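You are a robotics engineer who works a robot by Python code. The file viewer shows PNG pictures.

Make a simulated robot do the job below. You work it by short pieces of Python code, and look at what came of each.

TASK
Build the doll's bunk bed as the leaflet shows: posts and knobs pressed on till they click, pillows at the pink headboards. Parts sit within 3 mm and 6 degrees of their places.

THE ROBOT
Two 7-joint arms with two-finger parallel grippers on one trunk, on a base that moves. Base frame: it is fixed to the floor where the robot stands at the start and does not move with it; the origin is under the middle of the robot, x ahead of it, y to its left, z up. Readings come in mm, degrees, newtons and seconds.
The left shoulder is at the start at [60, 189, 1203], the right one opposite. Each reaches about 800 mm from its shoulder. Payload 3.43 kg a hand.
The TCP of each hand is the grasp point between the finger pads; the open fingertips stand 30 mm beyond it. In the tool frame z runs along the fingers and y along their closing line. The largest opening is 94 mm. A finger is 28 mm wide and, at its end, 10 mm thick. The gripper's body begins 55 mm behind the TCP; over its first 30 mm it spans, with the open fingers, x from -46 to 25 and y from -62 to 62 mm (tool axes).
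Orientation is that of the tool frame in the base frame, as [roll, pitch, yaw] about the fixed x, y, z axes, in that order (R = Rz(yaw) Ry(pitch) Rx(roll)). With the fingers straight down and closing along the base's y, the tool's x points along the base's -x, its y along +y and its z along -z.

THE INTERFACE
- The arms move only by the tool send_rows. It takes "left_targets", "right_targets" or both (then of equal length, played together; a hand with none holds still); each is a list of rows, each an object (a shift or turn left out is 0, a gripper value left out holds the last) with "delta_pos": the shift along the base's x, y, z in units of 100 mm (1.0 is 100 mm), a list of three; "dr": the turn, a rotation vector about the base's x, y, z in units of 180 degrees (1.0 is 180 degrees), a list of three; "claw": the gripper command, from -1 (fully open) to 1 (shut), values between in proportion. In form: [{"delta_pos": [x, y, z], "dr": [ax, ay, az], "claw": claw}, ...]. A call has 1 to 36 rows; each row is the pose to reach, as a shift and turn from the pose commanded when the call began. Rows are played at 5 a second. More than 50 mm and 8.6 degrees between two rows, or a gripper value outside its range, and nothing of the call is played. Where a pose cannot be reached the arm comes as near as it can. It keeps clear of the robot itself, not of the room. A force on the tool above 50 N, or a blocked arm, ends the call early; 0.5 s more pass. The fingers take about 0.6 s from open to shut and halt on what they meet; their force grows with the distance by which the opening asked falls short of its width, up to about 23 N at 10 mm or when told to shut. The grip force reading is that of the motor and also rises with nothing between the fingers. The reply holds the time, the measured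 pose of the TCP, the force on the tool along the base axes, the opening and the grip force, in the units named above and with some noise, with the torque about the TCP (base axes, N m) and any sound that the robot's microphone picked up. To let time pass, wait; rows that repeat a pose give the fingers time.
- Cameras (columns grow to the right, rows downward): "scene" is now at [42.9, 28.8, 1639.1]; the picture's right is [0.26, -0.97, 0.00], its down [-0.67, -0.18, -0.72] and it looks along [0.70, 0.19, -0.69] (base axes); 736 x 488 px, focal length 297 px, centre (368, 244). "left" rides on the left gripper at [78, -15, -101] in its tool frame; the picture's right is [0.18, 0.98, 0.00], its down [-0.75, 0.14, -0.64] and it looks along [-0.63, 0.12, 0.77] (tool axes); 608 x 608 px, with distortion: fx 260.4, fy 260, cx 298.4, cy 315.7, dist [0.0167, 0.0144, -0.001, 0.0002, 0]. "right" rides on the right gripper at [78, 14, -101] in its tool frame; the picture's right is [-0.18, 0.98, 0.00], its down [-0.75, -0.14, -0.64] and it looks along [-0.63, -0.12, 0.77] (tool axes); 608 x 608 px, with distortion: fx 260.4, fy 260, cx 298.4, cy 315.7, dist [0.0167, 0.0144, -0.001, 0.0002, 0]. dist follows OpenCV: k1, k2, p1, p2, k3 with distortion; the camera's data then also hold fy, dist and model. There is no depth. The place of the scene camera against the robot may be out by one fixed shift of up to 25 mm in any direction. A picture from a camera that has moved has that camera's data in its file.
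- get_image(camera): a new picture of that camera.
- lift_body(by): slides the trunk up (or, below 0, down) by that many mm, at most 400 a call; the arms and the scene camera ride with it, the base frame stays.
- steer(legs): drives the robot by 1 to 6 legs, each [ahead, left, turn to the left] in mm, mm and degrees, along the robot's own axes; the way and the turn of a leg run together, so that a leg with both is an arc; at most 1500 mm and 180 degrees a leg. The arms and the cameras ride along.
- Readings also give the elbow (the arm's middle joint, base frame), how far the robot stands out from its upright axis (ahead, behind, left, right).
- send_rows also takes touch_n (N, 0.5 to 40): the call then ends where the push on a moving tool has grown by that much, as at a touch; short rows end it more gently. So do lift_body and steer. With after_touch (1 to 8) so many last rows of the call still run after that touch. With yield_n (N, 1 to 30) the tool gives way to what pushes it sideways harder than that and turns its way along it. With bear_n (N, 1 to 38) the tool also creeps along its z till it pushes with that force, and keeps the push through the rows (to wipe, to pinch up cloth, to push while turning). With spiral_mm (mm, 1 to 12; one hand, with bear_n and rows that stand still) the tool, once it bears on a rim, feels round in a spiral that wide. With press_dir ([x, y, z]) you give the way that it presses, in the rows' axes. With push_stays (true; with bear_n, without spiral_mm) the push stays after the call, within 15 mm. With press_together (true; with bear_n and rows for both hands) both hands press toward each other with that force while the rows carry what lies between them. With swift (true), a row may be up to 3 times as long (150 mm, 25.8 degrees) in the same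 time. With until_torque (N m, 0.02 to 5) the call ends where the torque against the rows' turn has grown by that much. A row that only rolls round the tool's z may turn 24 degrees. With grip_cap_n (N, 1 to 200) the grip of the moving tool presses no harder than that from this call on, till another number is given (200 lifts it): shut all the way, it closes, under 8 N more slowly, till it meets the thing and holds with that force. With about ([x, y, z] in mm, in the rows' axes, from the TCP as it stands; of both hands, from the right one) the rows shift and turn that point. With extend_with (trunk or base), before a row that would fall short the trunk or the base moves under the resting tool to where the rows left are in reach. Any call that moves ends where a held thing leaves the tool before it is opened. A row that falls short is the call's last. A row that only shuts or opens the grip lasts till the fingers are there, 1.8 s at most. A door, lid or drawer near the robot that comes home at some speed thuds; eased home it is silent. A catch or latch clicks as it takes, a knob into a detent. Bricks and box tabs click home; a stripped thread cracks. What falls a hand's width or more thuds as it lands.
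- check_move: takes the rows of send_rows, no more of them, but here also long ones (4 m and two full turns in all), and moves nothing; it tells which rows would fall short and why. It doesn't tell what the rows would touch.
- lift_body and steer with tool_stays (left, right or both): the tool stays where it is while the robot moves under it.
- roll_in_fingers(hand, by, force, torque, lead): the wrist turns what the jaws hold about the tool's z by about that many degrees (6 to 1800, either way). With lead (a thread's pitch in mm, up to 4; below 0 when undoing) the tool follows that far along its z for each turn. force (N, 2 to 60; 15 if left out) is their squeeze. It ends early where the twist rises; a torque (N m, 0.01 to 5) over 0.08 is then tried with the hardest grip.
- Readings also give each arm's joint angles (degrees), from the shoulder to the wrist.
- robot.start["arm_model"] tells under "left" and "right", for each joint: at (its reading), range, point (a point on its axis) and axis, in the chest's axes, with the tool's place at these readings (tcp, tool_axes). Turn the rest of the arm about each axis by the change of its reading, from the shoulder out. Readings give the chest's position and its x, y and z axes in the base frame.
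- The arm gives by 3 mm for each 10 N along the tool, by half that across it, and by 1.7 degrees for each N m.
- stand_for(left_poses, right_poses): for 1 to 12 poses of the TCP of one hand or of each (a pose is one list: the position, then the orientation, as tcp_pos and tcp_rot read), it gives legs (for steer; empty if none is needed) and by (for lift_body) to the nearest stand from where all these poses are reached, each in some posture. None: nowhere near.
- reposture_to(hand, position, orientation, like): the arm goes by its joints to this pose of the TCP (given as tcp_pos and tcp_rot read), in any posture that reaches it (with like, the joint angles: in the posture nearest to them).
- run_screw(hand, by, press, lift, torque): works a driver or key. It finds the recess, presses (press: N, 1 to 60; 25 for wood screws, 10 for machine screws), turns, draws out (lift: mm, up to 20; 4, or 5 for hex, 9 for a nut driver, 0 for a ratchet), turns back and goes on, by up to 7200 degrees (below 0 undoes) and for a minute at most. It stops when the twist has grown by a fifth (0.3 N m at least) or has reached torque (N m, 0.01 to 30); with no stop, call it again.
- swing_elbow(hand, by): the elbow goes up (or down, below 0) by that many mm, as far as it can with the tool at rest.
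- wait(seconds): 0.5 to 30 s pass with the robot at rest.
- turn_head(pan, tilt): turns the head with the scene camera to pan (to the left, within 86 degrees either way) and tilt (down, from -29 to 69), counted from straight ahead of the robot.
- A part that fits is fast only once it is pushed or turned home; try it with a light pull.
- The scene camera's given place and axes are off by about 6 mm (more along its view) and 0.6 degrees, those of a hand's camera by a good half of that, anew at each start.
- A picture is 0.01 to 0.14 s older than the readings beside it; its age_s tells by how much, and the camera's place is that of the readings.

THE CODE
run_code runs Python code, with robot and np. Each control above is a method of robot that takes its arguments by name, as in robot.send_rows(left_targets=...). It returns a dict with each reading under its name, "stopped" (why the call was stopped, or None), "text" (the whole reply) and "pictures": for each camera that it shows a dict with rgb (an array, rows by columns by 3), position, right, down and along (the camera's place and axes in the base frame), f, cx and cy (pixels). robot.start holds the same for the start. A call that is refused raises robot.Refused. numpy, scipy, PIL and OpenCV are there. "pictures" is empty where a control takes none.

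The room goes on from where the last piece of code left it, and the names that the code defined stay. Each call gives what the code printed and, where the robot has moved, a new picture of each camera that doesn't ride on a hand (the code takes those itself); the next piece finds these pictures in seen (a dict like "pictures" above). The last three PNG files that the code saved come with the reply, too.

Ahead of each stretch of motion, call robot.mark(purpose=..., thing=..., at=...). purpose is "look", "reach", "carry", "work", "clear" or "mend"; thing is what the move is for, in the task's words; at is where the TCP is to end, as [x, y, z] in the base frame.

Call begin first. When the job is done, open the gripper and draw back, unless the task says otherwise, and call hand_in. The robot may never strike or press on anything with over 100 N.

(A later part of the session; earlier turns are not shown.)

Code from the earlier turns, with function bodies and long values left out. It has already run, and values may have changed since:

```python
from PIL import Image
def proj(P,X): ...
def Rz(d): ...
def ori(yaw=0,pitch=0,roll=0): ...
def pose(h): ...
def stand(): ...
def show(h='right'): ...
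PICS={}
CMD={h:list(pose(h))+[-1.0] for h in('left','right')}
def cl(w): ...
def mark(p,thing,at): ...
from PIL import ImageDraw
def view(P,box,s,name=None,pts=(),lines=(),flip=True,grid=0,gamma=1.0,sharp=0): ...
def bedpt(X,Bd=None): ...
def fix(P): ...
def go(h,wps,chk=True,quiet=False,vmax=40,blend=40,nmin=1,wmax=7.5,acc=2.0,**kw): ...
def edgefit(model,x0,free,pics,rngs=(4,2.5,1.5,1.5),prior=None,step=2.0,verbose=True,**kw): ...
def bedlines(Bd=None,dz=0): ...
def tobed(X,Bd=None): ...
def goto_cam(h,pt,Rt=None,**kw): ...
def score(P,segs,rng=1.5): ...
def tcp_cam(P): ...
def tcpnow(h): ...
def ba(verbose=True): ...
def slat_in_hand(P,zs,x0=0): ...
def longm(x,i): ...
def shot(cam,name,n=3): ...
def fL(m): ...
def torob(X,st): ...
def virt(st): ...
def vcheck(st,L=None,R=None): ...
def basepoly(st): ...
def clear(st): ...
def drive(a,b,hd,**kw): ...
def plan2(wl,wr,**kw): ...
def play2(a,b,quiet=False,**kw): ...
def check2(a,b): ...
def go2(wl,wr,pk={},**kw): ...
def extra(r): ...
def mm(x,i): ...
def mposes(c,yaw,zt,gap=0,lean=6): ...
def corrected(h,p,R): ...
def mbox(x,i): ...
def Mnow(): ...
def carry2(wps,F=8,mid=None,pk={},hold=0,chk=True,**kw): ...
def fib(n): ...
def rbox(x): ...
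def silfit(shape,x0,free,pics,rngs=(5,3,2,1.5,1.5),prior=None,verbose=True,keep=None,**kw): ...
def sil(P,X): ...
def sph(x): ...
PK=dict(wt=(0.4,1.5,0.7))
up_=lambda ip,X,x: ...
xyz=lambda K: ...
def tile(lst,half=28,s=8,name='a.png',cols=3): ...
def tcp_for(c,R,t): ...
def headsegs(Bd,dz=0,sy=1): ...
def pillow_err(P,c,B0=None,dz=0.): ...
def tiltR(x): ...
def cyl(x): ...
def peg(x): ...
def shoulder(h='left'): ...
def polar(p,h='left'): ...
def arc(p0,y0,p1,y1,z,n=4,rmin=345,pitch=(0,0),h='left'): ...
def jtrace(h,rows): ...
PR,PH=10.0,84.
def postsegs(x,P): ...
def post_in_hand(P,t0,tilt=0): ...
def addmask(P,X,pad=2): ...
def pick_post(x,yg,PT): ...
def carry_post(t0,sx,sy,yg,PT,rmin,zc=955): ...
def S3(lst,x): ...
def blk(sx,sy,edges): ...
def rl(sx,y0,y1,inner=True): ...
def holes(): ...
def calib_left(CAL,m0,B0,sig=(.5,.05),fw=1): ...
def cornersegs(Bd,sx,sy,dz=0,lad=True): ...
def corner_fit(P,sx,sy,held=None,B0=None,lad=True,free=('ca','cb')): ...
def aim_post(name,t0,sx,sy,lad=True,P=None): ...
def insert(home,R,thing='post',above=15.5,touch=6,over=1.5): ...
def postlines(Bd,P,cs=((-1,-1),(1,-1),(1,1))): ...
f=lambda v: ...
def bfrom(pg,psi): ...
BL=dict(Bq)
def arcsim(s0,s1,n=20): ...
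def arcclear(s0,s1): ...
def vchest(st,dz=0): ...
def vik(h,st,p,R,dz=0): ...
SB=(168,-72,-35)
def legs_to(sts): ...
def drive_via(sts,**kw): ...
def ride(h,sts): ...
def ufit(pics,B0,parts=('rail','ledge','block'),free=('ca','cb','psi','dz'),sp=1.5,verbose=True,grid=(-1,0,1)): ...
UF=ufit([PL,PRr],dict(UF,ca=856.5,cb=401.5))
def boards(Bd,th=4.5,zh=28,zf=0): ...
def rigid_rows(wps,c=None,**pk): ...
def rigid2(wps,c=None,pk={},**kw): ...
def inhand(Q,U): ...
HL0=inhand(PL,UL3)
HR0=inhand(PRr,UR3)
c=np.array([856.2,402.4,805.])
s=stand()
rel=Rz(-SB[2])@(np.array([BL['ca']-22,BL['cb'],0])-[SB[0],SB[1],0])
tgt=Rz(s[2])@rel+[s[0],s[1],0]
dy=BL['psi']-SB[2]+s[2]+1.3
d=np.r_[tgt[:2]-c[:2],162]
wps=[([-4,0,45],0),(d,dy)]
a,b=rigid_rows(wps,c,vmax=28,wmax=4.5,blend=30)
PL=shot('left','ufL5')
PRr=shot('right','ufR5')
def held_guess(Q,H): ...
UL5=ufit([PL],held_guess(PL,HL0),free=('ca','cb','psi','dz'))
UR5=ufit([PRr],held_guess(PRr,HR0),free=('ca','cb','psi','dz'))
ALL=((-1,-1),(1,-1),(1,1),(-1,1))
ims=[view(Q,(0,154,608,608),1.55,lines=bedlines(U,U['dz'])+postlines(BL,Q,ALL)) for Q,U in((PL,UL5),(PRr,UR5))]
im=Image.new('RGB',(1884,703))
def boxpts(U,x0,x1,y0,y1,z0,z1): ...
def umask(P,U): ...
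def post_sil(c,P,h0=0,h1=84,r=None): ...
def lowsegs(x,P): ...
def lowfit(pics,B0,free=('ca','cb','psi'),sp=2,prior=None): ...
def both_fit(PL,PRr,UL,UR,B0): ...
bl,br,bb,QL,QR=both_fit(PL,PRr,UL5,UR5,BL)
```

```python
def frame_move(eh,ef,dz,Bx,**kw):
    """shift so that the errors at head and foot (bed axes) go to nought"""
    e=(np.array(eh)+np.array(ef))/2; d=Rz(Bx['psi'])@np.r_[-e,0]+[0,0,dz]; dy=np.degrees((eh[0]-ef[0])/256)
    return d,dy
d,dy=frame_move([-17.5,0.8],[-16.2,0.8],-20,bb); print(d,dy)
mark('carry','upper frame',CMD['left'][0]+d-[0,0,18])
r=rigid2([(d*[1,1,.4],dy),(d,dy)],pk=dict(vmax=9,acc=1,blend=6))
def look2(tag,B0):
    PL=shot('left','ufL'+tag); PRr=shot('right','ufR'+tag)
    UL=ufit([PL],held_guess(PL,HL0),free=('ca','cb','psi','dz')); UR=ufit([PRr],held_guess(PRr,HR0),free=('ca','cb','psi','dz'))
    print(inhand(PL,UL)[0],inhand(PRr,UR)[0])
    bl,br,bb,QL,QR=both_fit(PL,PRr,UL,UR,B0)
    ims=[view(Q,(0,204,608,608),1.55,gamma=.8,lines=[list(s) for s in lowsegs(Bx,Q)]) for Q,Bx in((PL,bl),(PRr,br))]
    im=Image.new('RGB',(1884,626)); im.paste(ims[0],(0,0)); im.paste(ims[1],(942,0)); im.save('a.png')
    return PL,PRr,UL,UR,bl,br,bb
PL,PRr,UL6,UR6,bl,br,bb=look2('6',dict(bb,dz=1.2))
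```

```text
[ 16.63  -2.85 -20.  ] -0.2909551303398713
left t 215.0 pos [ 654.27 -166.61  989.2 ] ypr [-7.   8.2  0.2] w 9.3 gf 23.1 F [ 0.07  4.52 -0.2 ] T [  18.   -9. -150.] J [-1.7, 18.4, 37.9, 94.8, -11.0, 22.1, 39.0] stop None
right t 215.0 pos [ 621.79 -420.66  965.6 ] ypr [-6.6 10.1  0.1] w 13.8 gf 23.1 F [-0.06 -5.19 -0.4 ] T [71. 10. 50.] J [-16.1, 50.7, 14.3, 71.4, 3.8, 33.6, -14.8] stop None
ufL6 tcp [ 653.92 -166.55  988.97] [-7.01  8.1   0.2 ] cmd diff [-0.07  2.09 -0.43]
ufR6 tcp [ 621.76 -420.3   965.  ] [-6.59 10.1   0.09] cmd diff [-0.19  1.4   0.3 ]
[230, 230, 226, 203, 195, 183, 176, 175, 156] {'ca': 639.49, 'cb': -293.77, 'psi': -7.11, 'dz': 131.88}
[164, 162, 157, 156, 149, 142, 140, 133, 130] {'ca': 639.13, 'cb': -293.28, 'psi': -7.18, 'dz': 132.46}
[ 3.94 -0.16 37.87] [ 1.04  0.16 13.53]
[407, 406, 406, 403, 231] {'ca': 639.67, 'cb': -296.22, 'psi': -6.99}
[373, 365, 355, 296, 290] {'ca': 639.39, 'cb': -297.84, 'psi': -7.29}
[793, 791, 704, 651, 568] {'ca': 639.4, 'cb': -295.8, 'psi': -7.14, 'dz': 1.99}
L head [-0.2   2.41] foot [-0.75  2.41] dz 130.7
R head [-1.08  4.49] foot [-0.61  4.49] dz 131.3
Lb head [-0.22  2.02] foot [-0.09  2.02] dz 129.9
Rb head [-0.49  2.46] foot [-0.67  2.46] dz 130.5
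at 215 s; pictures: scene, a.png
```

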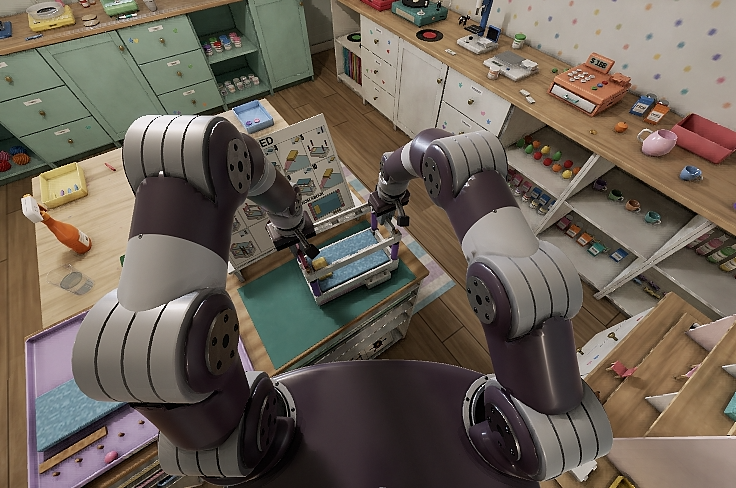

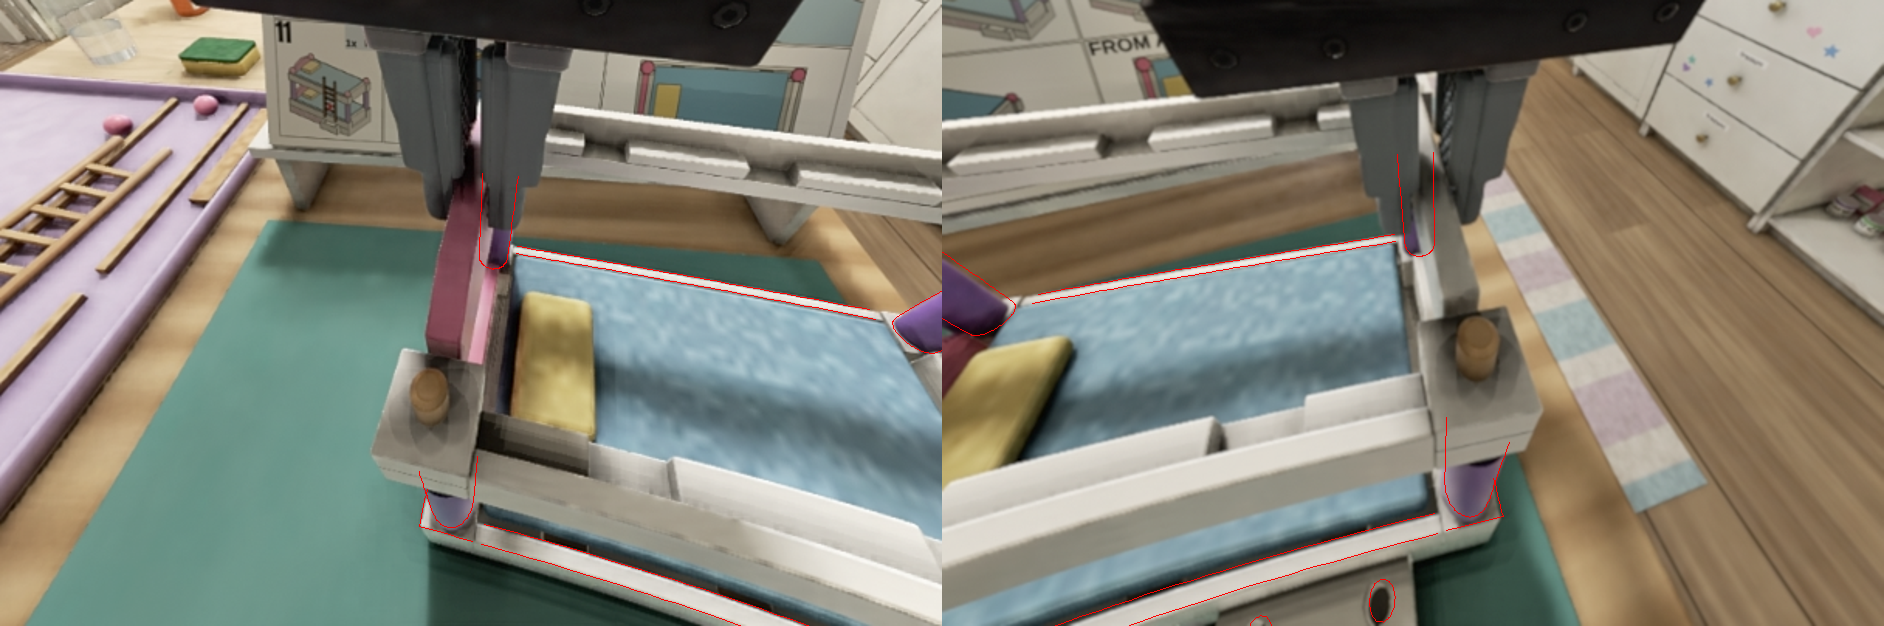

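```python
B6=dict(bb); p0l,p0r=pose('left')[0],pose('right')[0]
d,dy=frame_move([-0.3,2.3],[-0.4,2.3],-2,bb); print(d,dy)
r=rigid2([(d,0)],pk=dict(vmax=5,acc=1))
print(pose('left')[0]-p0l,pose('right')[0]-p0r)
PL,PRr,UL7,UR7,bl,br,bb=look2('7',dict(B6))
ims=[view(PL,(220,400,400,608),5,gamma=.8,lines=[list(s) for s in lowsegs(bb,PL)]),view(PRr,(220,400,400,608),5,gamma=.8,lines=[list(s) for s in lowsegs(bb,PRr)])]
im=Image.new('RGB',(1800,1040)); im.paste(ims[0],(0,0)); im.paste(ims[1],(900,0)); im.save('a.png')
```

```text
[ 0.06 -2.33 -2.  ] 0.02238116387229779
left t 215.6 pos [ 654.   -169.48  988.7 ] ypr [-6.9  8.1  0.2] w 9.3 gf 22.8 F [1.02 6.72 0.1 ] T [ 107.   -7. -120.] J [-2.1, 18.9, 37.9, 94.3, -11.1, 22.2, 39.7] stop None
right t 215.6 pos [ 622.96 -423.99  963.  ] ypr [-6.5 10.1  0. ] w 13.8 gf 22.5 F [-0.87 -7.35 -1.5 ] T [ 13.   5. 120.] J [-15.7, 51.2, 14.2, 70.9, 3.8, 33.7, -15.2] stop None
[-0.27 -2.87 -0.5 ] [ 1.17 -3.34 -2.6 ]
ufL7 tcp [ 654.11 -169.66  988.36] [-6.93  8.15  0.21] cmd diff [0.05 1.31 0.96]
ufR7 tcp [ 622.8  -423.56  962.63] [-6.51 10.09  0.02] cmd diff [ 0.78  0.47 -0.07]
[233, 232, 227, 204, 192, 184, 176, 173, 157] {'ca': 639.85, 'cb': -296.92, 'psi': -7.04, 'dz': 131.31}
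[165, 164, 160, 160, 149, 143, 141, 138, 128] {'ca': 639.88, 'cb': -296.46, 'psi': -7.06, 'dz': 130.1}
[ 3.97 -0.18 37.83] [ 1.04  0.22 13.51]
[408, 406, 405, 404, 255] {'ca': 639.95, 'cb': -296.08, 'psi': -7.03}
[404, 403, 343, 132, 131] {'ca': 639.1, 'cb': -296.93, 'psi': -7.05}
[704, 600, 594, 589, 572] {'ca': 639.85, 'cb': -295.99, 'psi': -7.09, 'dz': 1.68}
L head [ 0.01 -0.85] foot [ 0.   -0.85] dz 129.3
R head [0.74 0.56] foot [0.71 0.56] dz 128.1
Lb head [-0.   -0.92] foot [ 0.24 -0.92] dz 129.6
Rb head [ 0.02 -0.46] foot [ 0.16 -0.46] dz 128.4
at 216 s; pictures: scene, a.png
```

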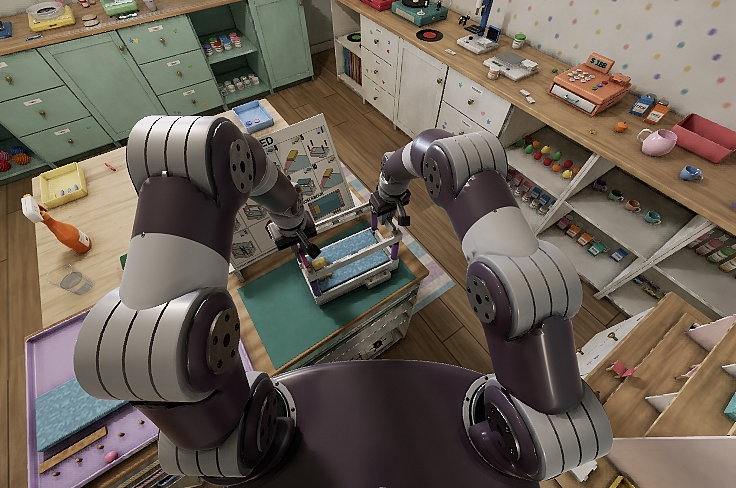

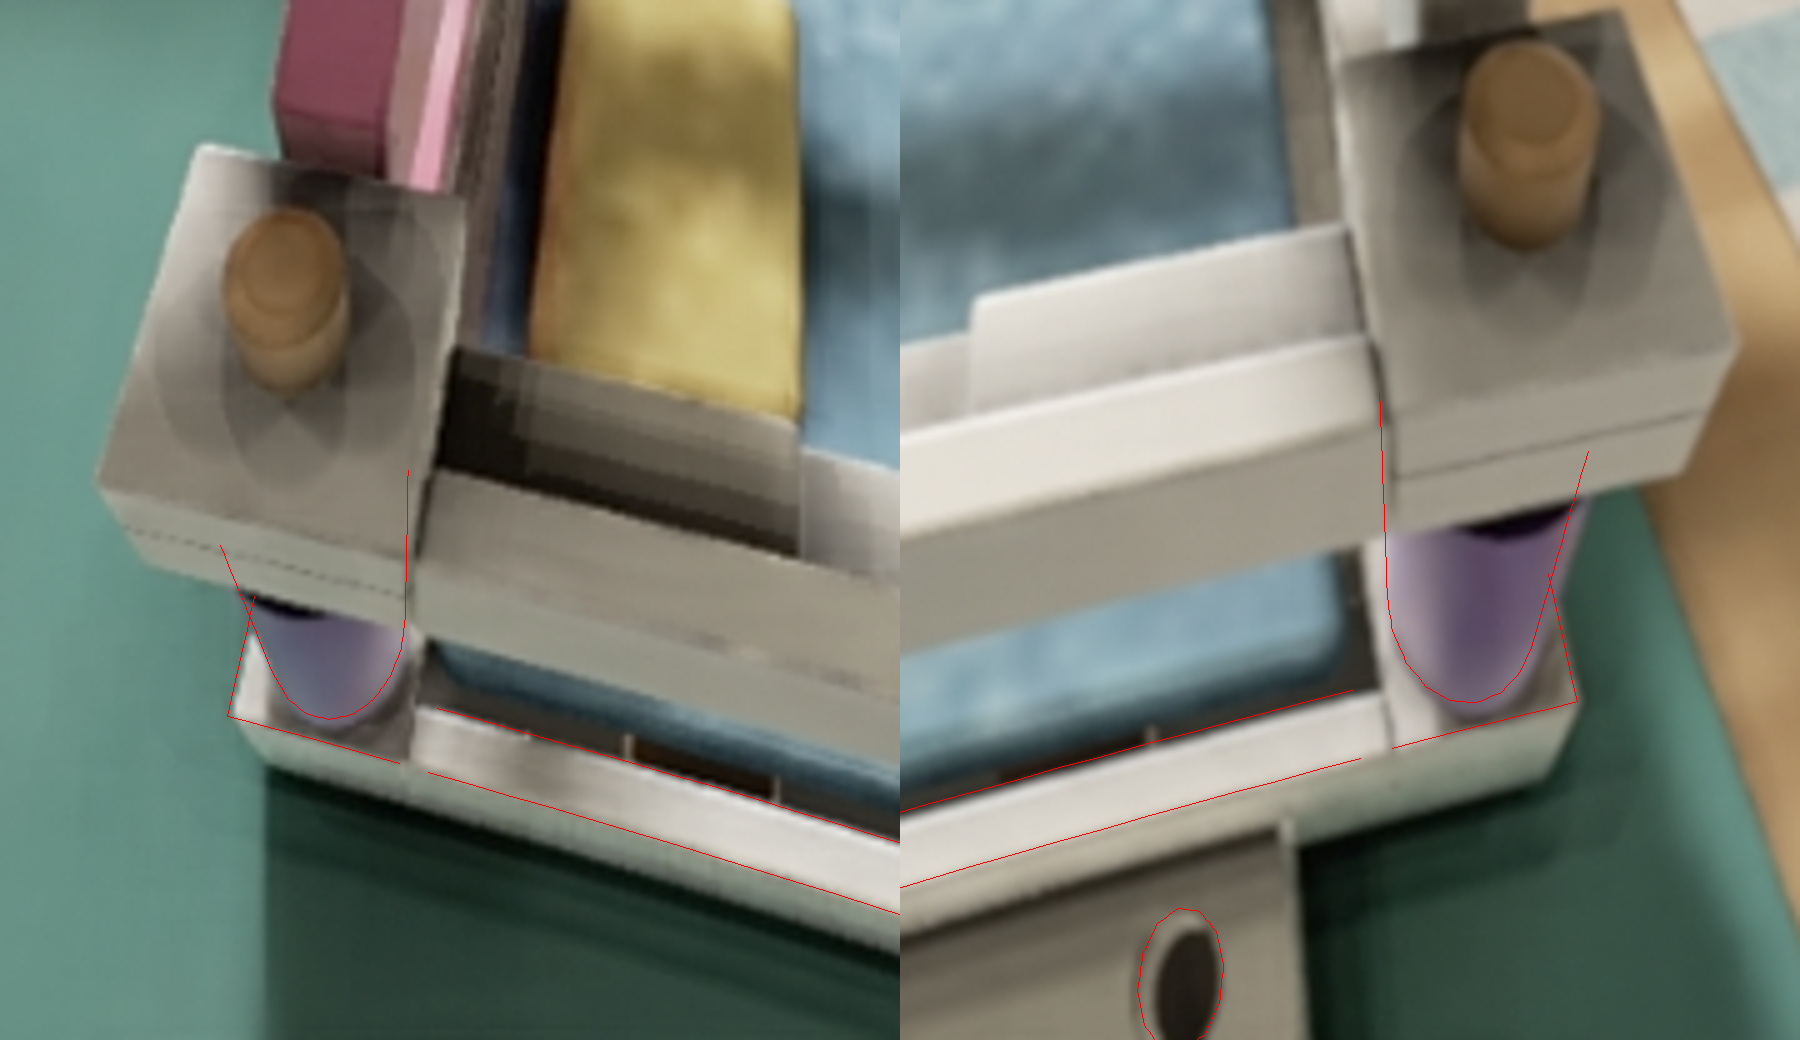

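```python
p0l,p0r=pose('left')[0],pose('right')[0]
n=8; a=[(CMD['left'][0]+np.array([0,0.2,-18.5])*(k+1)/n,CMD['left'][1],1.) for k in range(n)]; b=[(CMD['right'][0]+np.array([-0.3,0.2,0])*min(1,(k+1)/2)+np.array([0,0,-17.5])*(k+1)/n,CMD['right'][1],1.) for k in range(n)]
mark('work','upper frame',a[-1][0])
r=play2(a,b,touch_n=9)
print(pose('left')[0]-p0l,pose('right')[0]-p0r)
PL,PRr,UL8,UR8,bl,br,bb=look2('8',dict(bb))
```

```text
left t 217.9 pos [ 652.83 -169.14  974.2 ] ypr [-7.1  8.1  0.3] w 9.3 gf 23.0 F [-0.02  4.11  0.5 ] T [  1. -67. -70.] J [-2.2, 20.5, 38.8, 93.6, -12.0, 20.4, 40.6] stop stopped in row 8 (left hand): the force on the tool changed by as much as was asked; the commanded pose now lies on the row's line, as far along as the tool got
right t 217.9 pos [ 621.6  -423.34  947.3 ] ypr [-6.6 10.1  0. ] w 13.8 gf 22.6 F [-1.01 -4.17 -1.1 ] T [-36.  17.  40.] J [-15.7, 52.6, 14.8, 70.4, 3.9, 32.3, -15.2] stop stopped in row 8 (left hand): the force on the tool changed by as much as was asked; the commanded pose now lies on the row's line, as far along as the tool got
  >> stopped in row 8 (left hand): the force on the tool changed by as much as was asked; the commanded pose now lies on the row's line, as far along as the tool got
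[ -1.17   0.34 -14.5 ] [ -1.35   0.65 -15.7 ]
ufL8 tcp [ 653.15 -169.23  974.58] [-7.06  8.15  0.28] cmd diff [ 0.32 -0.09  0.38]
ufR8 tcp [ 621.45 -423.42  947.83] [-6.65 10.07  0.04] cmd diff [-0.16 -0.08  0.53]
[238, 237, 233, 199, 191, 185, 184, 161, 160] {'ca': 638.75, 'cb': -296.42, 'psi': -7.18, 'dz': 117.23}
[158, 158, 158, 156, 154, 150, 148, 130, 118] {'ca': 638.63, 'cb': -296.35, 'psi': -7.19, 'dz': 115.53}
[ 3.84 -0.18 38.14] [ 1.18  0.21 13.26]
[361, 360, 351, 348, 345] {'ca': 639.64, 'cb': -296.53, 'psi': -6.96}
[372, 371, 346, 261, 91] {'ca': 638.18, 'cb': -296.79, 'psi': -7.01}
[644, 605, 603, 553, 421] {'ca': 639.51, 'cb': -295.31, 'psi': -7.21, 'dz': 0.03}
L head [-0.42  0.  ] foot [-1.39  0.  ] dz 115.5
R head [0.78 0.5 ] foot [0.01 0.5 ] dz 113.8
Lb head [-0.68 -1.2 ] foot [-0.54 -1.2 ] dz 117.2
Rb head [-0.79 -1.14] foot [-0.68 -1.14] dz 115.5
at 218 s; pictures: scene, a.png
```

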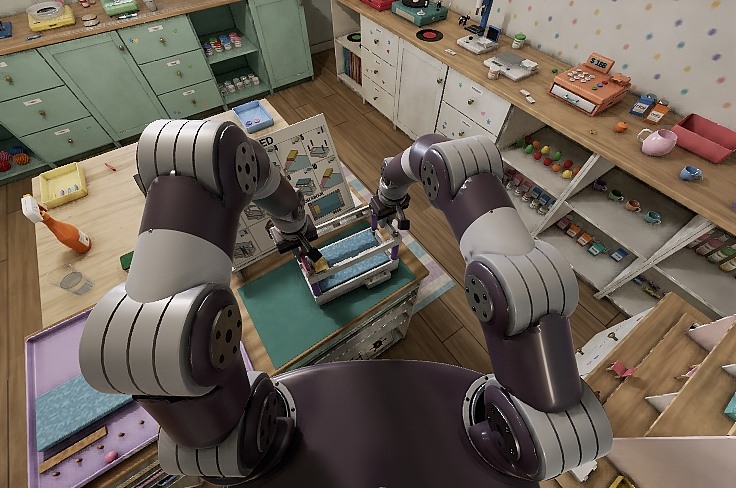

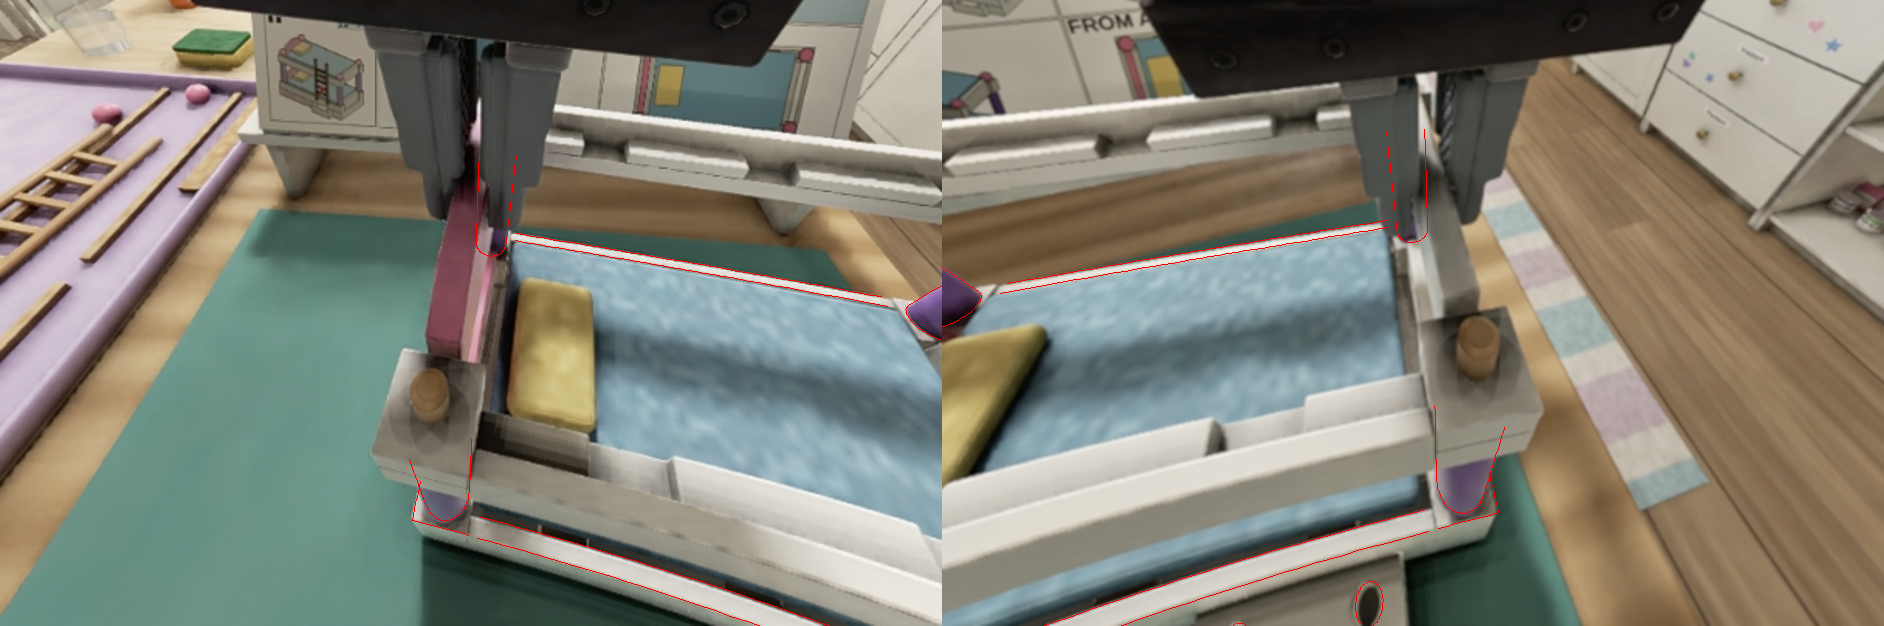

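```python
p0l,p0r=pose('left')[0],pose('right')[0]
a=[(CMD['left'][0]+[0,0,-z],CMD['left'][1],1.) for z in(2,4,6,6)]; b=[(CMD['right'][0]+[0,0,-z],CMD['right'][1],1.) for z in(2,4,6,6)]
mark('work','upper frame',p0l-[0,0,1])
r=play2(a,b)
print(pose('left')[0]-p0l,pose('right')[0]-p0r)
PL,PRr,UL9,UR9,bl,br,bb=look2('9',dict(BL,ca=639,cb=-296.5,psi=-7.05,dz=1.6))
```

```text
left t 218.8 pos [ 652.38 -169.14  974.1 ] ypr [-6.9  8.3  0.3] w 9.4 gf 23.2 F [ 3.9   8.56 14.7 ] T [ 67. -21. -10.] J [-2.2, 20.9, 38.9, 93.1, -12.5, 20.4, 41.1] stop None
right t 218.8 pos [ 621.47 -423.39  947.3 ] ypr [-6.6 10.2 -0.2] w 13.8 gf 23.1 F [-2.51 -8.67 10.5 ] T [ 29. 130.  80.] J [-15.7, 53.2, 14.6, 69.8, 3.9, 32.4, -15.2] stop None
[-0.45 -0.01 -0.1 ] [-0.13 -0.05  0.  ]
ufL9 tcp [ 652.43 -169.1   973.92] [-6.97  8.3   0.25] cmd diff [-0.4   0.04  5.72]
ufR9 tcp [ 621.38 -423.32  947.69] [-6.61 10.2  -0.13] cmd diff [-0.22  0.03  6.39]
[242, 242, 236, 202, 190, 185, 181, 159, 158] {'ca': 638.49, 'cb': -296.27, 'psi': -7.0, 'dz': 116.68}
[160, 160, 153, 152, 152, 135, 132, 131, 126] {'ca': 638.56, 'cb': -296.3, 'psi': -7.14, 'dz': 115.19}
[ 3.88 -0.09 38.03] [ 1.16  0.19 13.47]
[381, 379, 379, 378, 233] {'ca': 639.48, 'cb': -296.23, 'psi': -6.89}
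[362, 362, 308, 124, 116] {'ca': 638.43, 'cb': -297.0, 'psi': -6.98}
[684, 553, 540, 539, 512] {'ca': 639.51, 'cb': -295.59, 'psi': -7.05, 'dz': 0.03}
L head [-0.73 -0.15] foot [-1.22 -0.15] dz 115.1
R head [0.41 0.71] foot [-0.33  0.71] dz 113.6
Lb head [-1.04 -0.8 ] foot [-0.82 -0.8 ] dz 116.6
Rb head [-0.64 -0.82] foot [-1.07 -0.82] dz 115.2
at 219 s; pictures: scene, a.png
```

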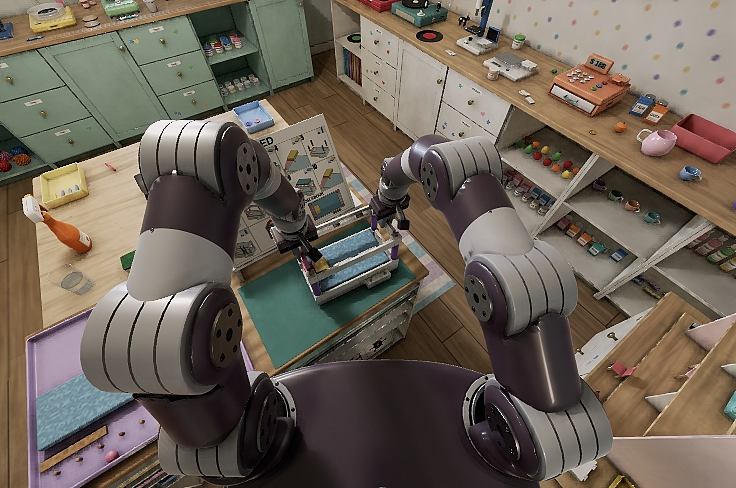

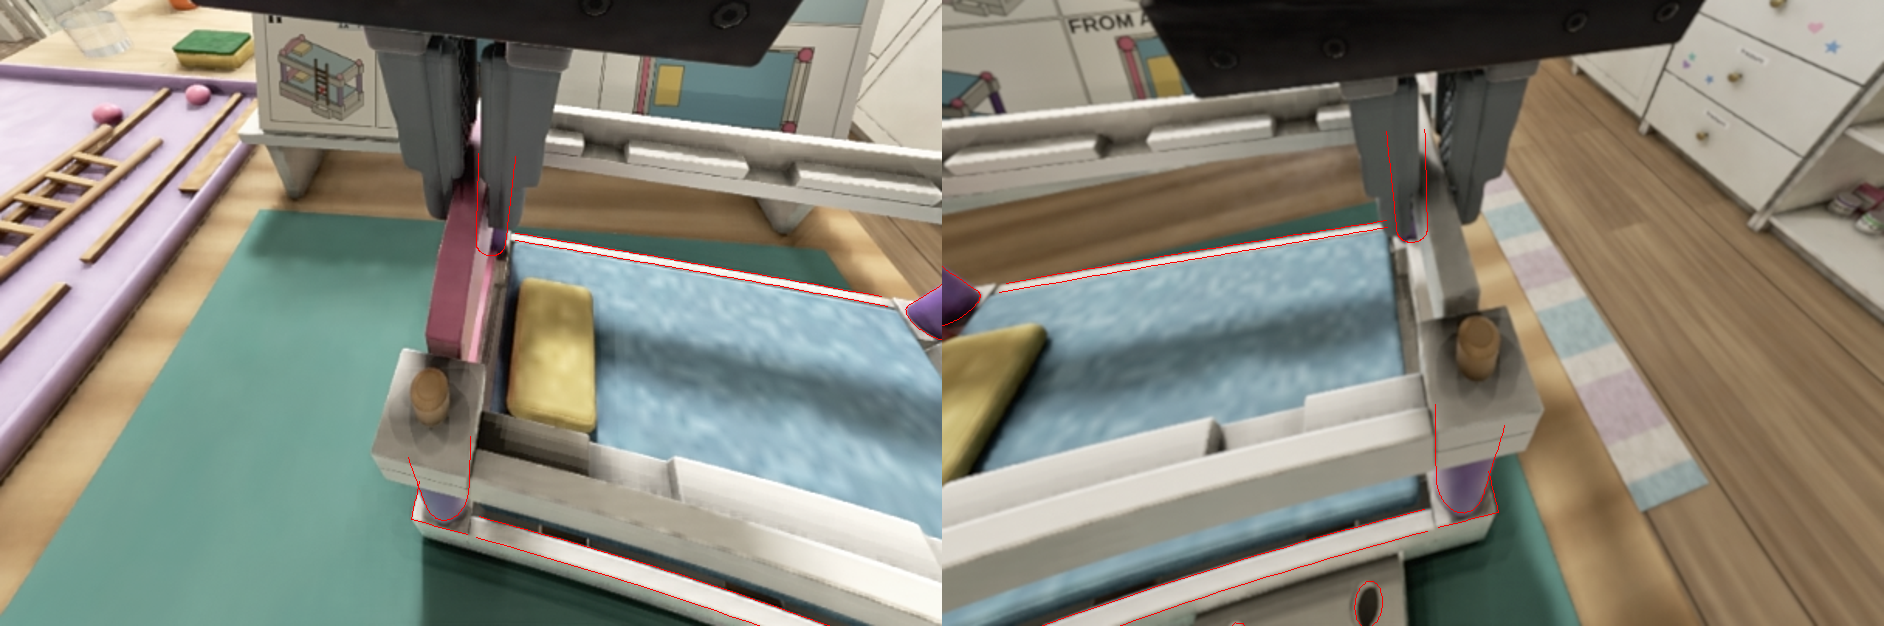

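```python
BU=dict(BL,ca=638.55,cb=-296.3,psi=-7.07,dz=116.0)
K={1:np.array([536,431,776.]),2:np.array([727.7,276,776.]),3:np.array([878,237,776.]),4:np.array([919,167,776.])}
tiles=[]
for kk,c in K.items():
    cand=[]
    for k,Q in PICS.items():
        if Q.get('cam','scene')=='scene': continue
        Qf=fix(Q); d=c-Qf['position']
        if d@Qf['along']<0.6*np.linalg.norm(d): continue
        uv=proj(Qf,c)
        if 15<uv[0]<593 and 15<uv[1]<380: cand.append((np.linalg.norm(d),k,Qf,uv))
    cand.sort(key=lambda t:t[0]); print(kk,[(round(t[0]),t[1]) for t in cand[:6]])
    for dist,k,Qf,uv in cand[:6]:
        u,v=(607-uv).round().astype(int); w=int(260*26/dist)
        im=view(Qf,(u-w,v-w,u+w,v+w),300/(2*w)).resize((300,300)); ImageDraw.Draw(im).text((3,3),f'K{kk} {k}',fill=(255,255,0)); tiles.append((kk,im))
im=Image.new('RGB',(1800,1200)); cnt={}
for kk,t in tiles: im.paste(t,(300*cnt.get(kk,0),300*(kk-1))); cnt[kk]=cnt.get(kk,0)+1
im.save('a.png')
```

```text
1 [(155, 'L14'), (157, 'R27'), (186, 'R28'), (227, 'L13'), (233, 'R26'), (234, 'post3h')]
2 [(169, 'L9'), (205, 'L8'), (213, 'R6'), (216, 'R7'), (256, 'R16'), (256, 'R17')]
3 [(182, 'ufR3'), (182, 'ufR2'), (193, 'ufR4'), (248, 'ufR'), (311, 'L8'), (370, 'L2')]
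4 [(240, 'ufR3'), (240, 'ufR2'), (249, 'ufR4'), (299, 'ufR'), (568, 'ufL8'), (568, 'ufL9')]
at 219 s; pictures: a.png
```

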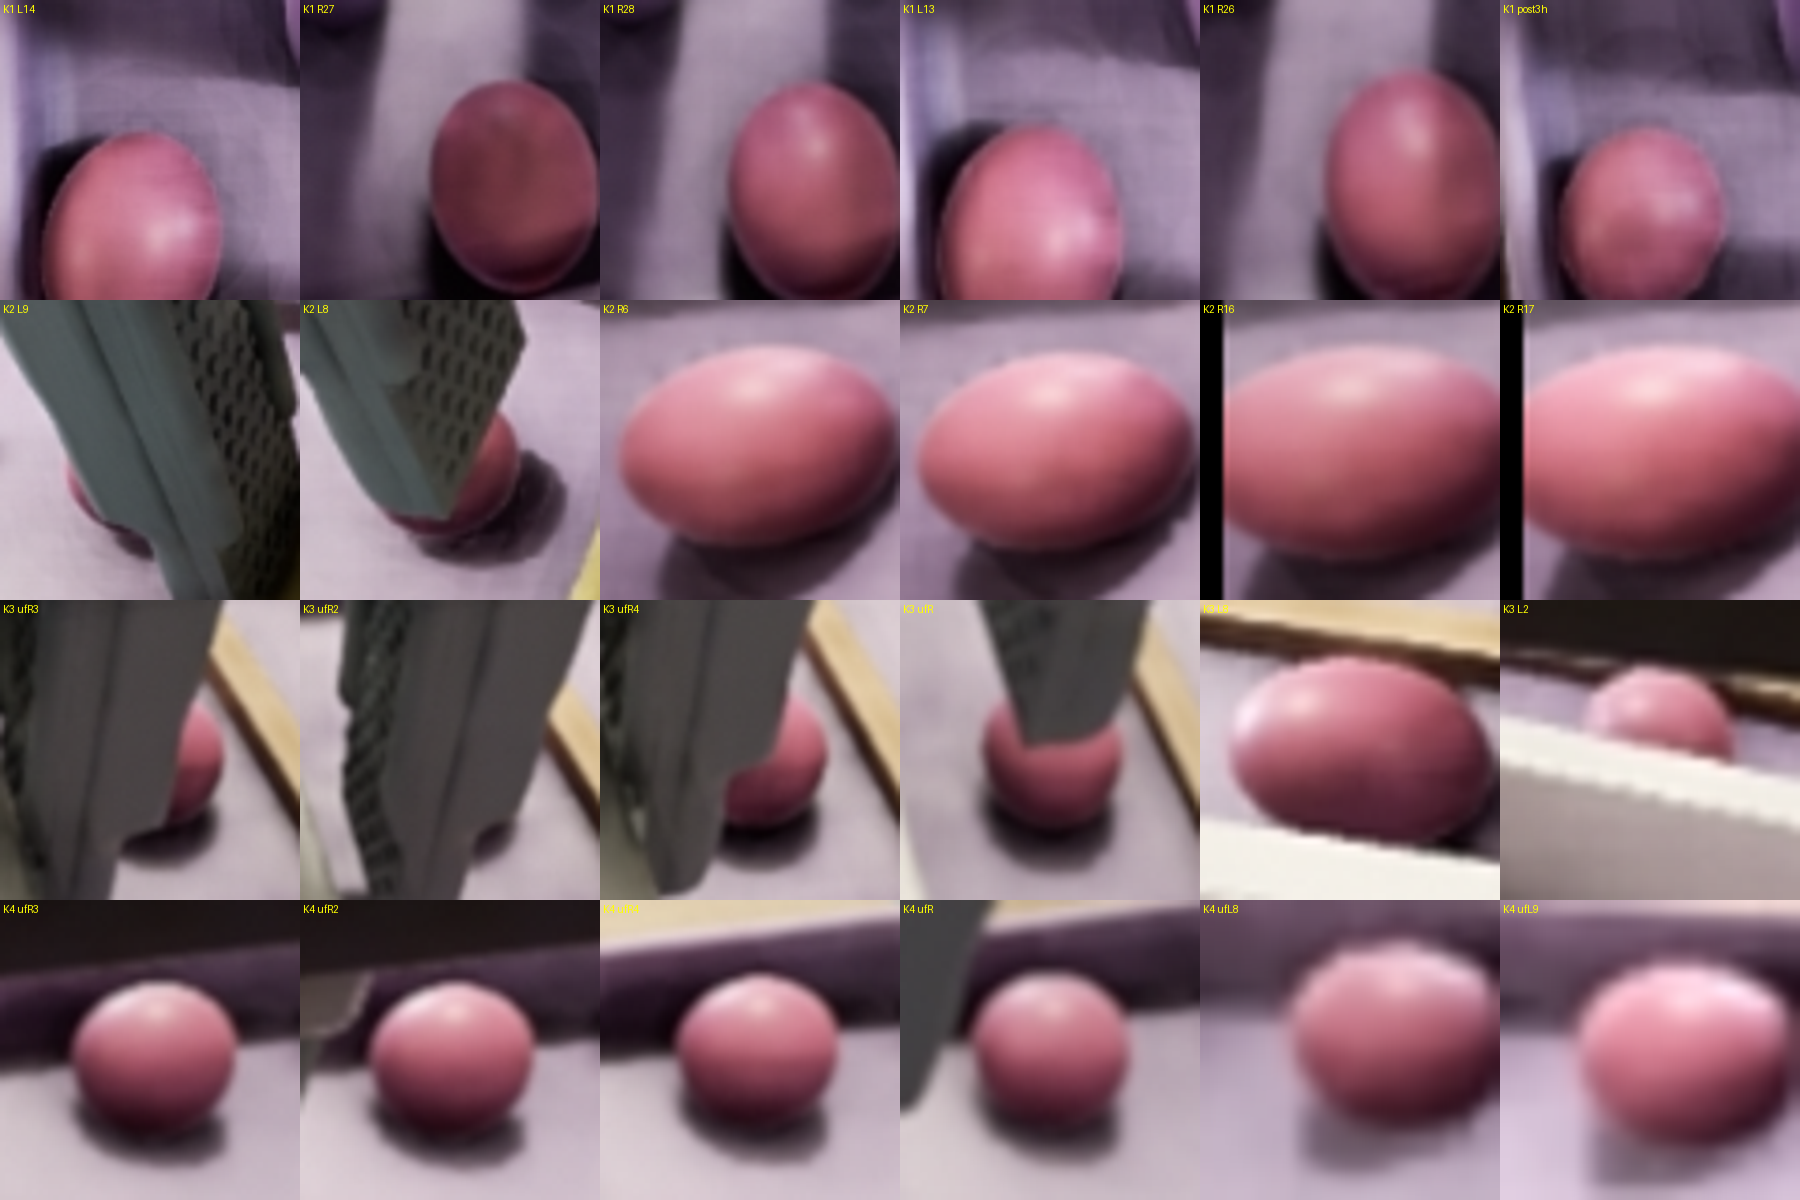

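```python
st=stand(); print(shoulder('left'))
K[1]=np.array([529,425,776.])
for kk,(sx,sy),PT in((2,(-1,1),0),(1,(1,1),0),(3,(-1,-1),10),(3,(-1,-1),15),(4,(1,-1),15),(4,(1,-1),20)):
    c=K[kk]; yb=polar(c)[1] if kk!=1 else 10; R=ori(yb,PT); pg=bedpt([sx*63,sy*128,946.],BU); Rp=ori(-19,PT)
    print(kk,PT,'pick',vik('left',st,c-21*R[:,2],R),'hover',vik('left',st,c-21*R[:,2]+[0,0,60],R)[1],'place',vik('left',st,pg-21*Rp[:,2],Rp),'hover',vik('left',st,pg-21*Rp[:,2]+[0,0,40],Rp)[:2])
```

```text
[ 327.69   50.84 1205.05]
2 0 pick (array([64., 67., 25., 60., -0., 28.,  0.]), np.float64(0.0), 459) hover 0.0 place (array([ -4.,  21.,  35., 102.,   0.,  21.,  20.]), np.float64(0.0), 339) hover (array([ -4.,  16.,  32., 105.,   0.,  27.,  20.]), np.float64(0.0))
1 0 pick (array([ 96.,  61.,  31.,  67.,  -0.,  21., -52.]), np.float64(0.0), 425) hover 0.0 place (array([ 4., 39., 26., 78.,  0., 38., 11.]), np.float64(0.0), 451) hover (array([ 4., 35., 24., 79.,  0., 42., 11.]), np.float64(0.0))
3 10 pick (array([53., 92.,  4., 34., -0., 40.,  0.]), np.float64(0.0), 577) hover 0.0 place (array([-32.,  47.,  23.,  65., -12.,  39.,  56.]), np.float64(0.0), 519) hover (array([-32.,  43.,  21.,  66., -11.,  43.,  55.]), np.float64(0.0))
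3 15 pick (array([53., 85., 12., 41., -0., 28.,  0.]), np.float64(0.0), 576) hover 0.0 place (array([-34.,  43.,  29.,  65., -20.,  35.,  65.]), np.float64(0.0), 517) hover (array([-34.,  39.,  26.,  68., -18.,  39.,  63.]), np.float64(0.0))
4 15 pick (array([46., 95.,  2., 31.,  0., 36., -0.]), np.float64(0.0), 597) hover 0.0 place (array([-22.,  64.,  12.,  46., -13.,  47.,  46.]), np.float64(0.0), 596) hover (array([-22.,  60.,  11.,  48., -12.,  50.,  45.]), np.float64(0.0))
4 20 pick (array([46., 87., 10., 38.,  0., 24., -0.]), np.float64(0.0), 595) hover 0.0 place (array([-24.,  59.,  17.,  49., -20.,  40.,  53.]), np.float64(0.0), 594) hover (array([-24.,  55.,  16.,  51., -18.,  43.,  51.]), np.float64(0.0))
at 219 s; pictures: none, as the robot has not moved
```

```python
pl,Rl=CMD['left'][:2]; pr,Rr=CMD['right'][:2]
mark('clear','upper frame',pl+[0,0,55])
r=play2([(pl+[0,0,5.5],Rl,1.),(pl+[0,0,5.5],Rl,cl(34))],[(pr+[0,0,5.5],Rr,1.),(pr+[0,0,5.5],Rr,cl(36))])
r=go2([(pl+[-3,0,55],Rl,cl(38))],[(pr+[-3,0,62],Rr,cl(40))],pk=dict(vmax=25))
PL=shot('left','ufL10'); PRr=shot('right','ufR10')
UL10=ufit([PL],BU,free=('ca','cb','psi','dz')); UR10=ufit([PRr],BU,free=('ca','cb','psi','dz'))
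ims=[view(Q,(0,154,608,608),1.55,lines=bedlines(U,U['dz'])) for Q,U in((PL,UL10),(PRr,UR10))]
im=Image.new('RGB',(1884,703)); im.paste(ims[0],(0,0)); im.paste(ims[1],(942,0)); im.save('a.png')
y2=polar(K[2])[1]; h2=K[2]+[-4,-2,72]
wl=[(np.array([670,-60,1022.]),ori(0,5)),(np.array([712,180,930.]),ori(20,1)),(h2,ori(y2),cl(40))]; wr=[(np.array([520,-440,1012.]),ori(-14,7)),(np.array([325,-498,995.]),ori(-45,0),cl(66))]
a,b=plan2(wl,wr,vmax=45); jtrace('left',a); jtrace('right',b)
mark('reach','knob',K[2]+[0,0,21])
r=go2(wl,wr,pk=dict(vmax=45))
P=shot('left','k2h')
xk=silfit(sph,dict(a=K[2][0],b=K[2][1],z=776.,r=11.4),['a','b','r'],[P],rngs=(8,4,2,1.5,1.5),**PK)
view(P,(154,204,454,504),3,'b.png',lines=[sil(P,sph(xk))])
```

```text
left t 220.4 pos [ 652.5  -170.53  972.2 ] ypr [-7.   8.  -0.2] w 33.7 gf 0.1 F [0.04 0.31 0.3 ] T [-14.  18. -20.] J [-2.1, 20.9, 38.9, 93.5, -11.2, 19.9, 39.9] stop None
right t 220.4 pos [ 621.05 -422.19  948.2 ] ypr [-6.6  9.6  0.1] w 35.9 gf 0.0 F [ 0.41 -0.31 -0.2 ] T [  5. -13.  30.] J [-15.8, 53.1, 14.5, 69.8, 3.9, 33.0, -15.1] stop None
left t 221.7 pos [ 650.43 -170.2  1021.8 ] ypr [-7.   8.3  0.3] w 37.5 gf 0.0 F [1.12 0.02 0.1 ] T [ 14. -18.   0.] J [-2.5, 14.6, 35.5, 96.4, -9.6, 26.7, 38.3] stop None
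right t 221.7 pos [ 617.74 -422.37 1005.  ] ypr [-6.6  9.6  0.1] w 40.9 gf 0.1 F [ 0.73 -0.79  0.8 ] T [-18.   9. -30.] J [-15.6, 46.0, 13.3, 73.3, 3.5, 37.9, -14.8] stop None
ufL10 tcp [ 650.56 -170.32 1021.56] [-7.03  8.27  0.24] cmd diff [ 0.73 -1.18 -1.64]
ufR10 tcp [ 617.4  -422.84 1004.75] [-6.57  9.65  0.09] cmd diff [-1.2   0.51  1.45]
[311, 310, 310, 310, 310, 309, 303, 253, 252] {'ca': 639.25, 'cb': -296.38, 'psi': -7.14, 'dz': 116.26}
[324, 323, 323, 323, 320, 320, 287, 286, 285] {'ca': 638.91, 'cb': -296.4, 'psi': -7.11, 'dz': 115.84}
J6 22.0 29.0 J5 9.0 J7 -0.0 36.0 J1 -0.0 64.0 err 0.0 n 13
J6 21.0 37.0 J5 3.0 J7 -14.0 -4.0 J1 -15.0 14.0 err 0.0 n 13
left t 225.7 pos [724.79 270.   843.7 ] ypr [30.   0.2 -0.3] w 40.0 gf 0.1 F [ 0.19 -0.98  0.6 ] T [-17. -36.  20.] J [63.6, 55.0, 30.9, 65.9, 0.7, 27.9, 0.1] stop None
right t 225.7 pos [ 323.91 -497.7   999.  ] ypr [-45.3  -0.3   0.3] w 66.0 gf 0.0 F [-0.46  0.66  0.2 ] T [ 40.  -8. -20.] J [14.8, 16.9, 28.5, 112.9, 0.9, 21.9, -4.7] stop None
k2h tcp [724.73 270.25 843.55] [29.92  0.21 -0.26] cmd diff [ 1.03 -3.75 -4.45]
{'a': 729.36, 'b': 275.57, 'r': 11.62} n 72 med 0.14
at 226 s; pictures: scene, a.png, b.png
```

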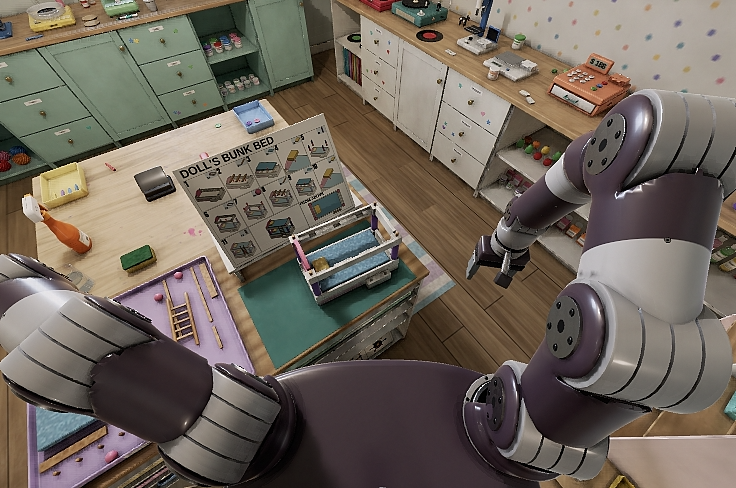

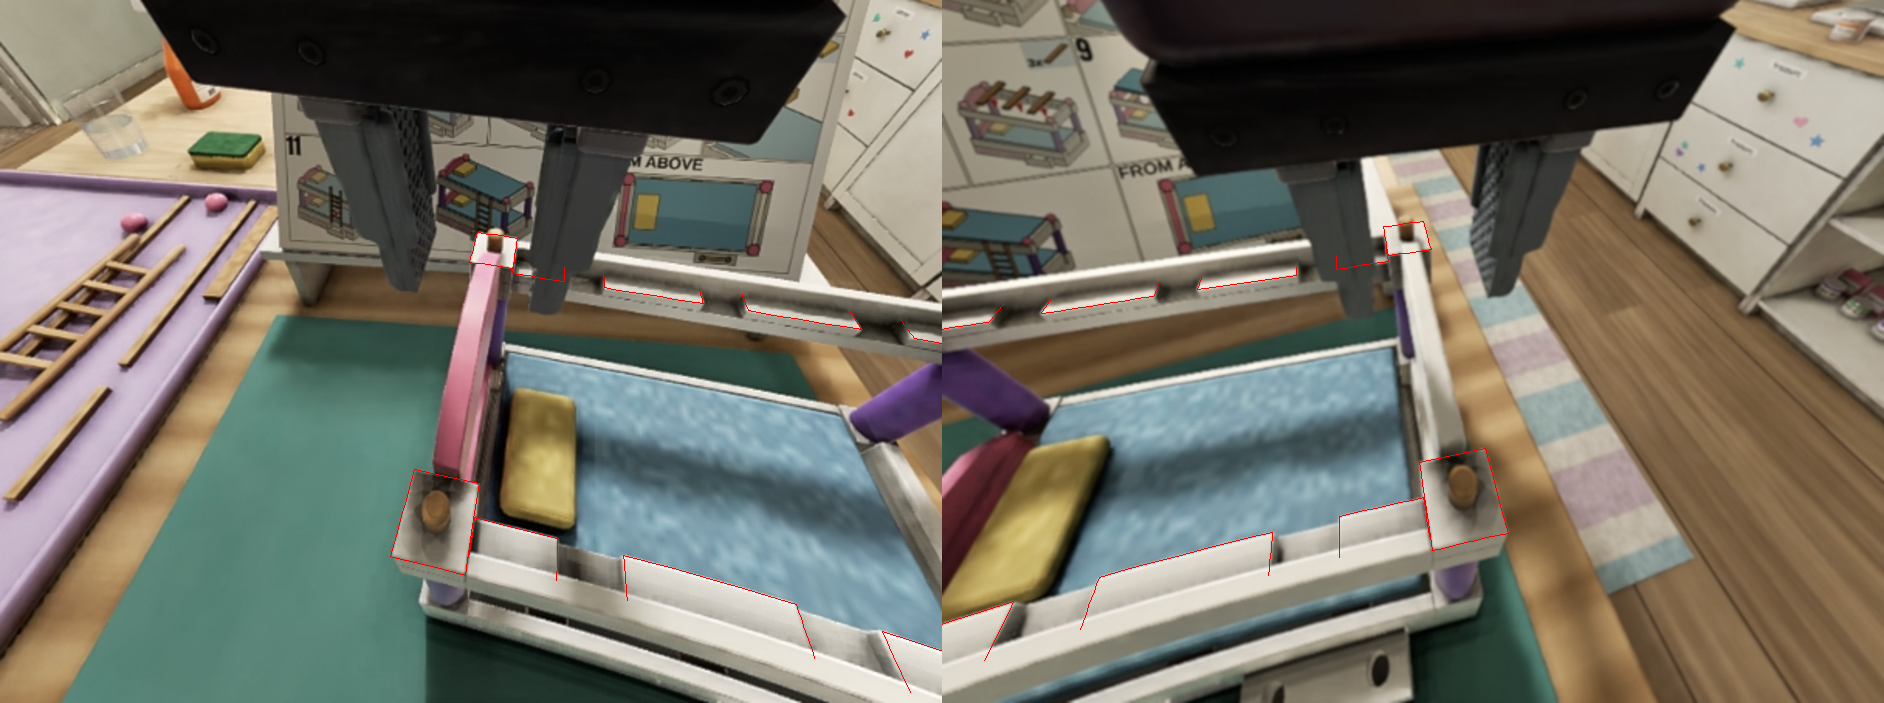

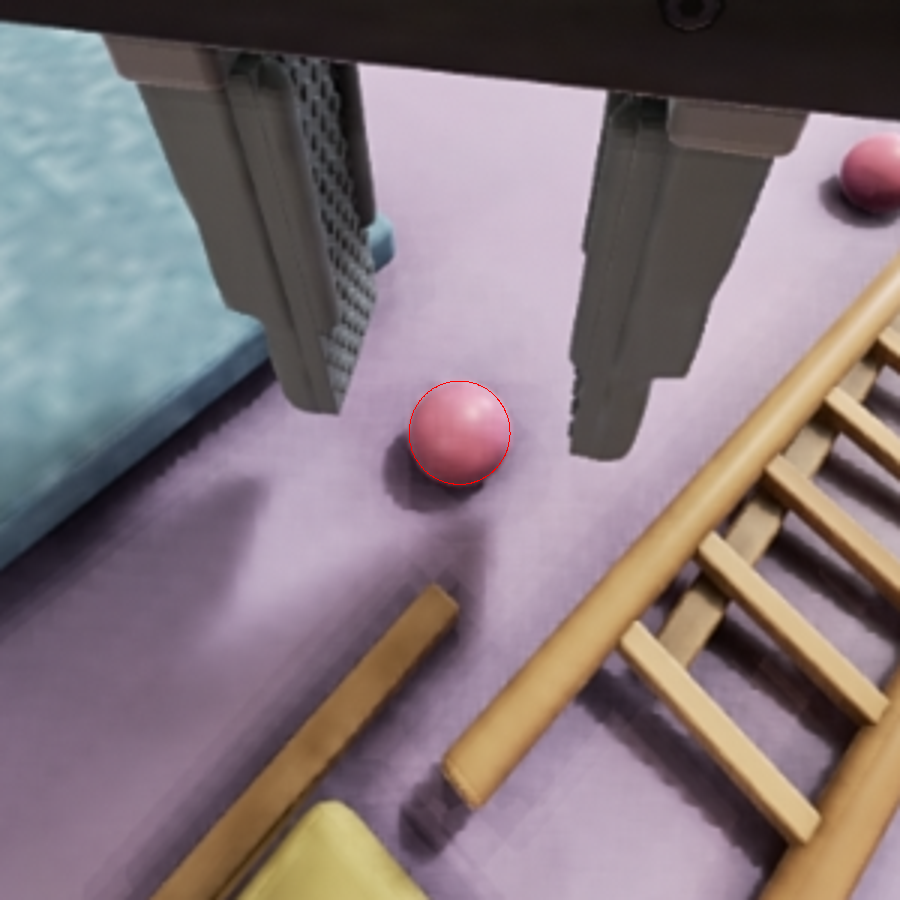

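```python
BU=dict(BU,ca=639.1,cb=-296.4,psi=-7.12,dz=116.1)
def pick_knob(x,yg,PT,zt=767.3,op=34):
    R=ori(yg,PT); c=xyz(x); s=30-(c[2]-zt-11*abs(np.sin(np.radians(PT))))/np.cos(np.radians(PT)); g=c-s*R[:,2]
    mark('reach','knob',g)
    pc,Rc=corrected('left',g+[0,0,1.0],R); pc=g+[0,0,1.0]+0.6*(pc-g-[0,0,1.0])
    r=go('left',[(pc+[0,0,26],Rc,cl(op)),(pc,Rc,cl(op))],vmax=16,blend=8,quiet=True); e=tcpnow('left')[0]-g; print('err',e,'s',s)
    return g,R,e
g,R,e=pick_knob(xk,y2,0); show('left')
P=shot('left','k2g')
xk2=silfit(sph,dict(xk),['a','b','z'],[P],rngs=(3,2,1.5,1.5),prior=dict(z=2),**PK); p,R=P['tcpc']; print(R.T@(xyz(xk2)-p))
view(P,(204,254,404,454),4.5,'a.png',lines=[sil(P,sph(xk2))])
```

```text
err [ 1.19 -0.42  2.31] s 21.299999999999955
left t 227.2 pos [730.3  274.78 799.4 ] ypr [29.4 -0.1 -0. ] w 34.1 gf 0.1 F [0.35 0.27 0.3 ] T [-13.  -5. -20.] J [63.7, 64.6, 28.7, 58.6, 0.0, 28.1, 0.1] stop None
k2g tcp [730.55 275.16 799.61] [29.38 -0.11  0.04] cmd diff [ 1.81 -2.67 -1.36]
{'a': 728.53, 'b': 274.32, 'z': 776.62} n 92 med 0.15
[ 2.13  0.25 23.  ]
at 227 s; pictures: scene, a.png
```

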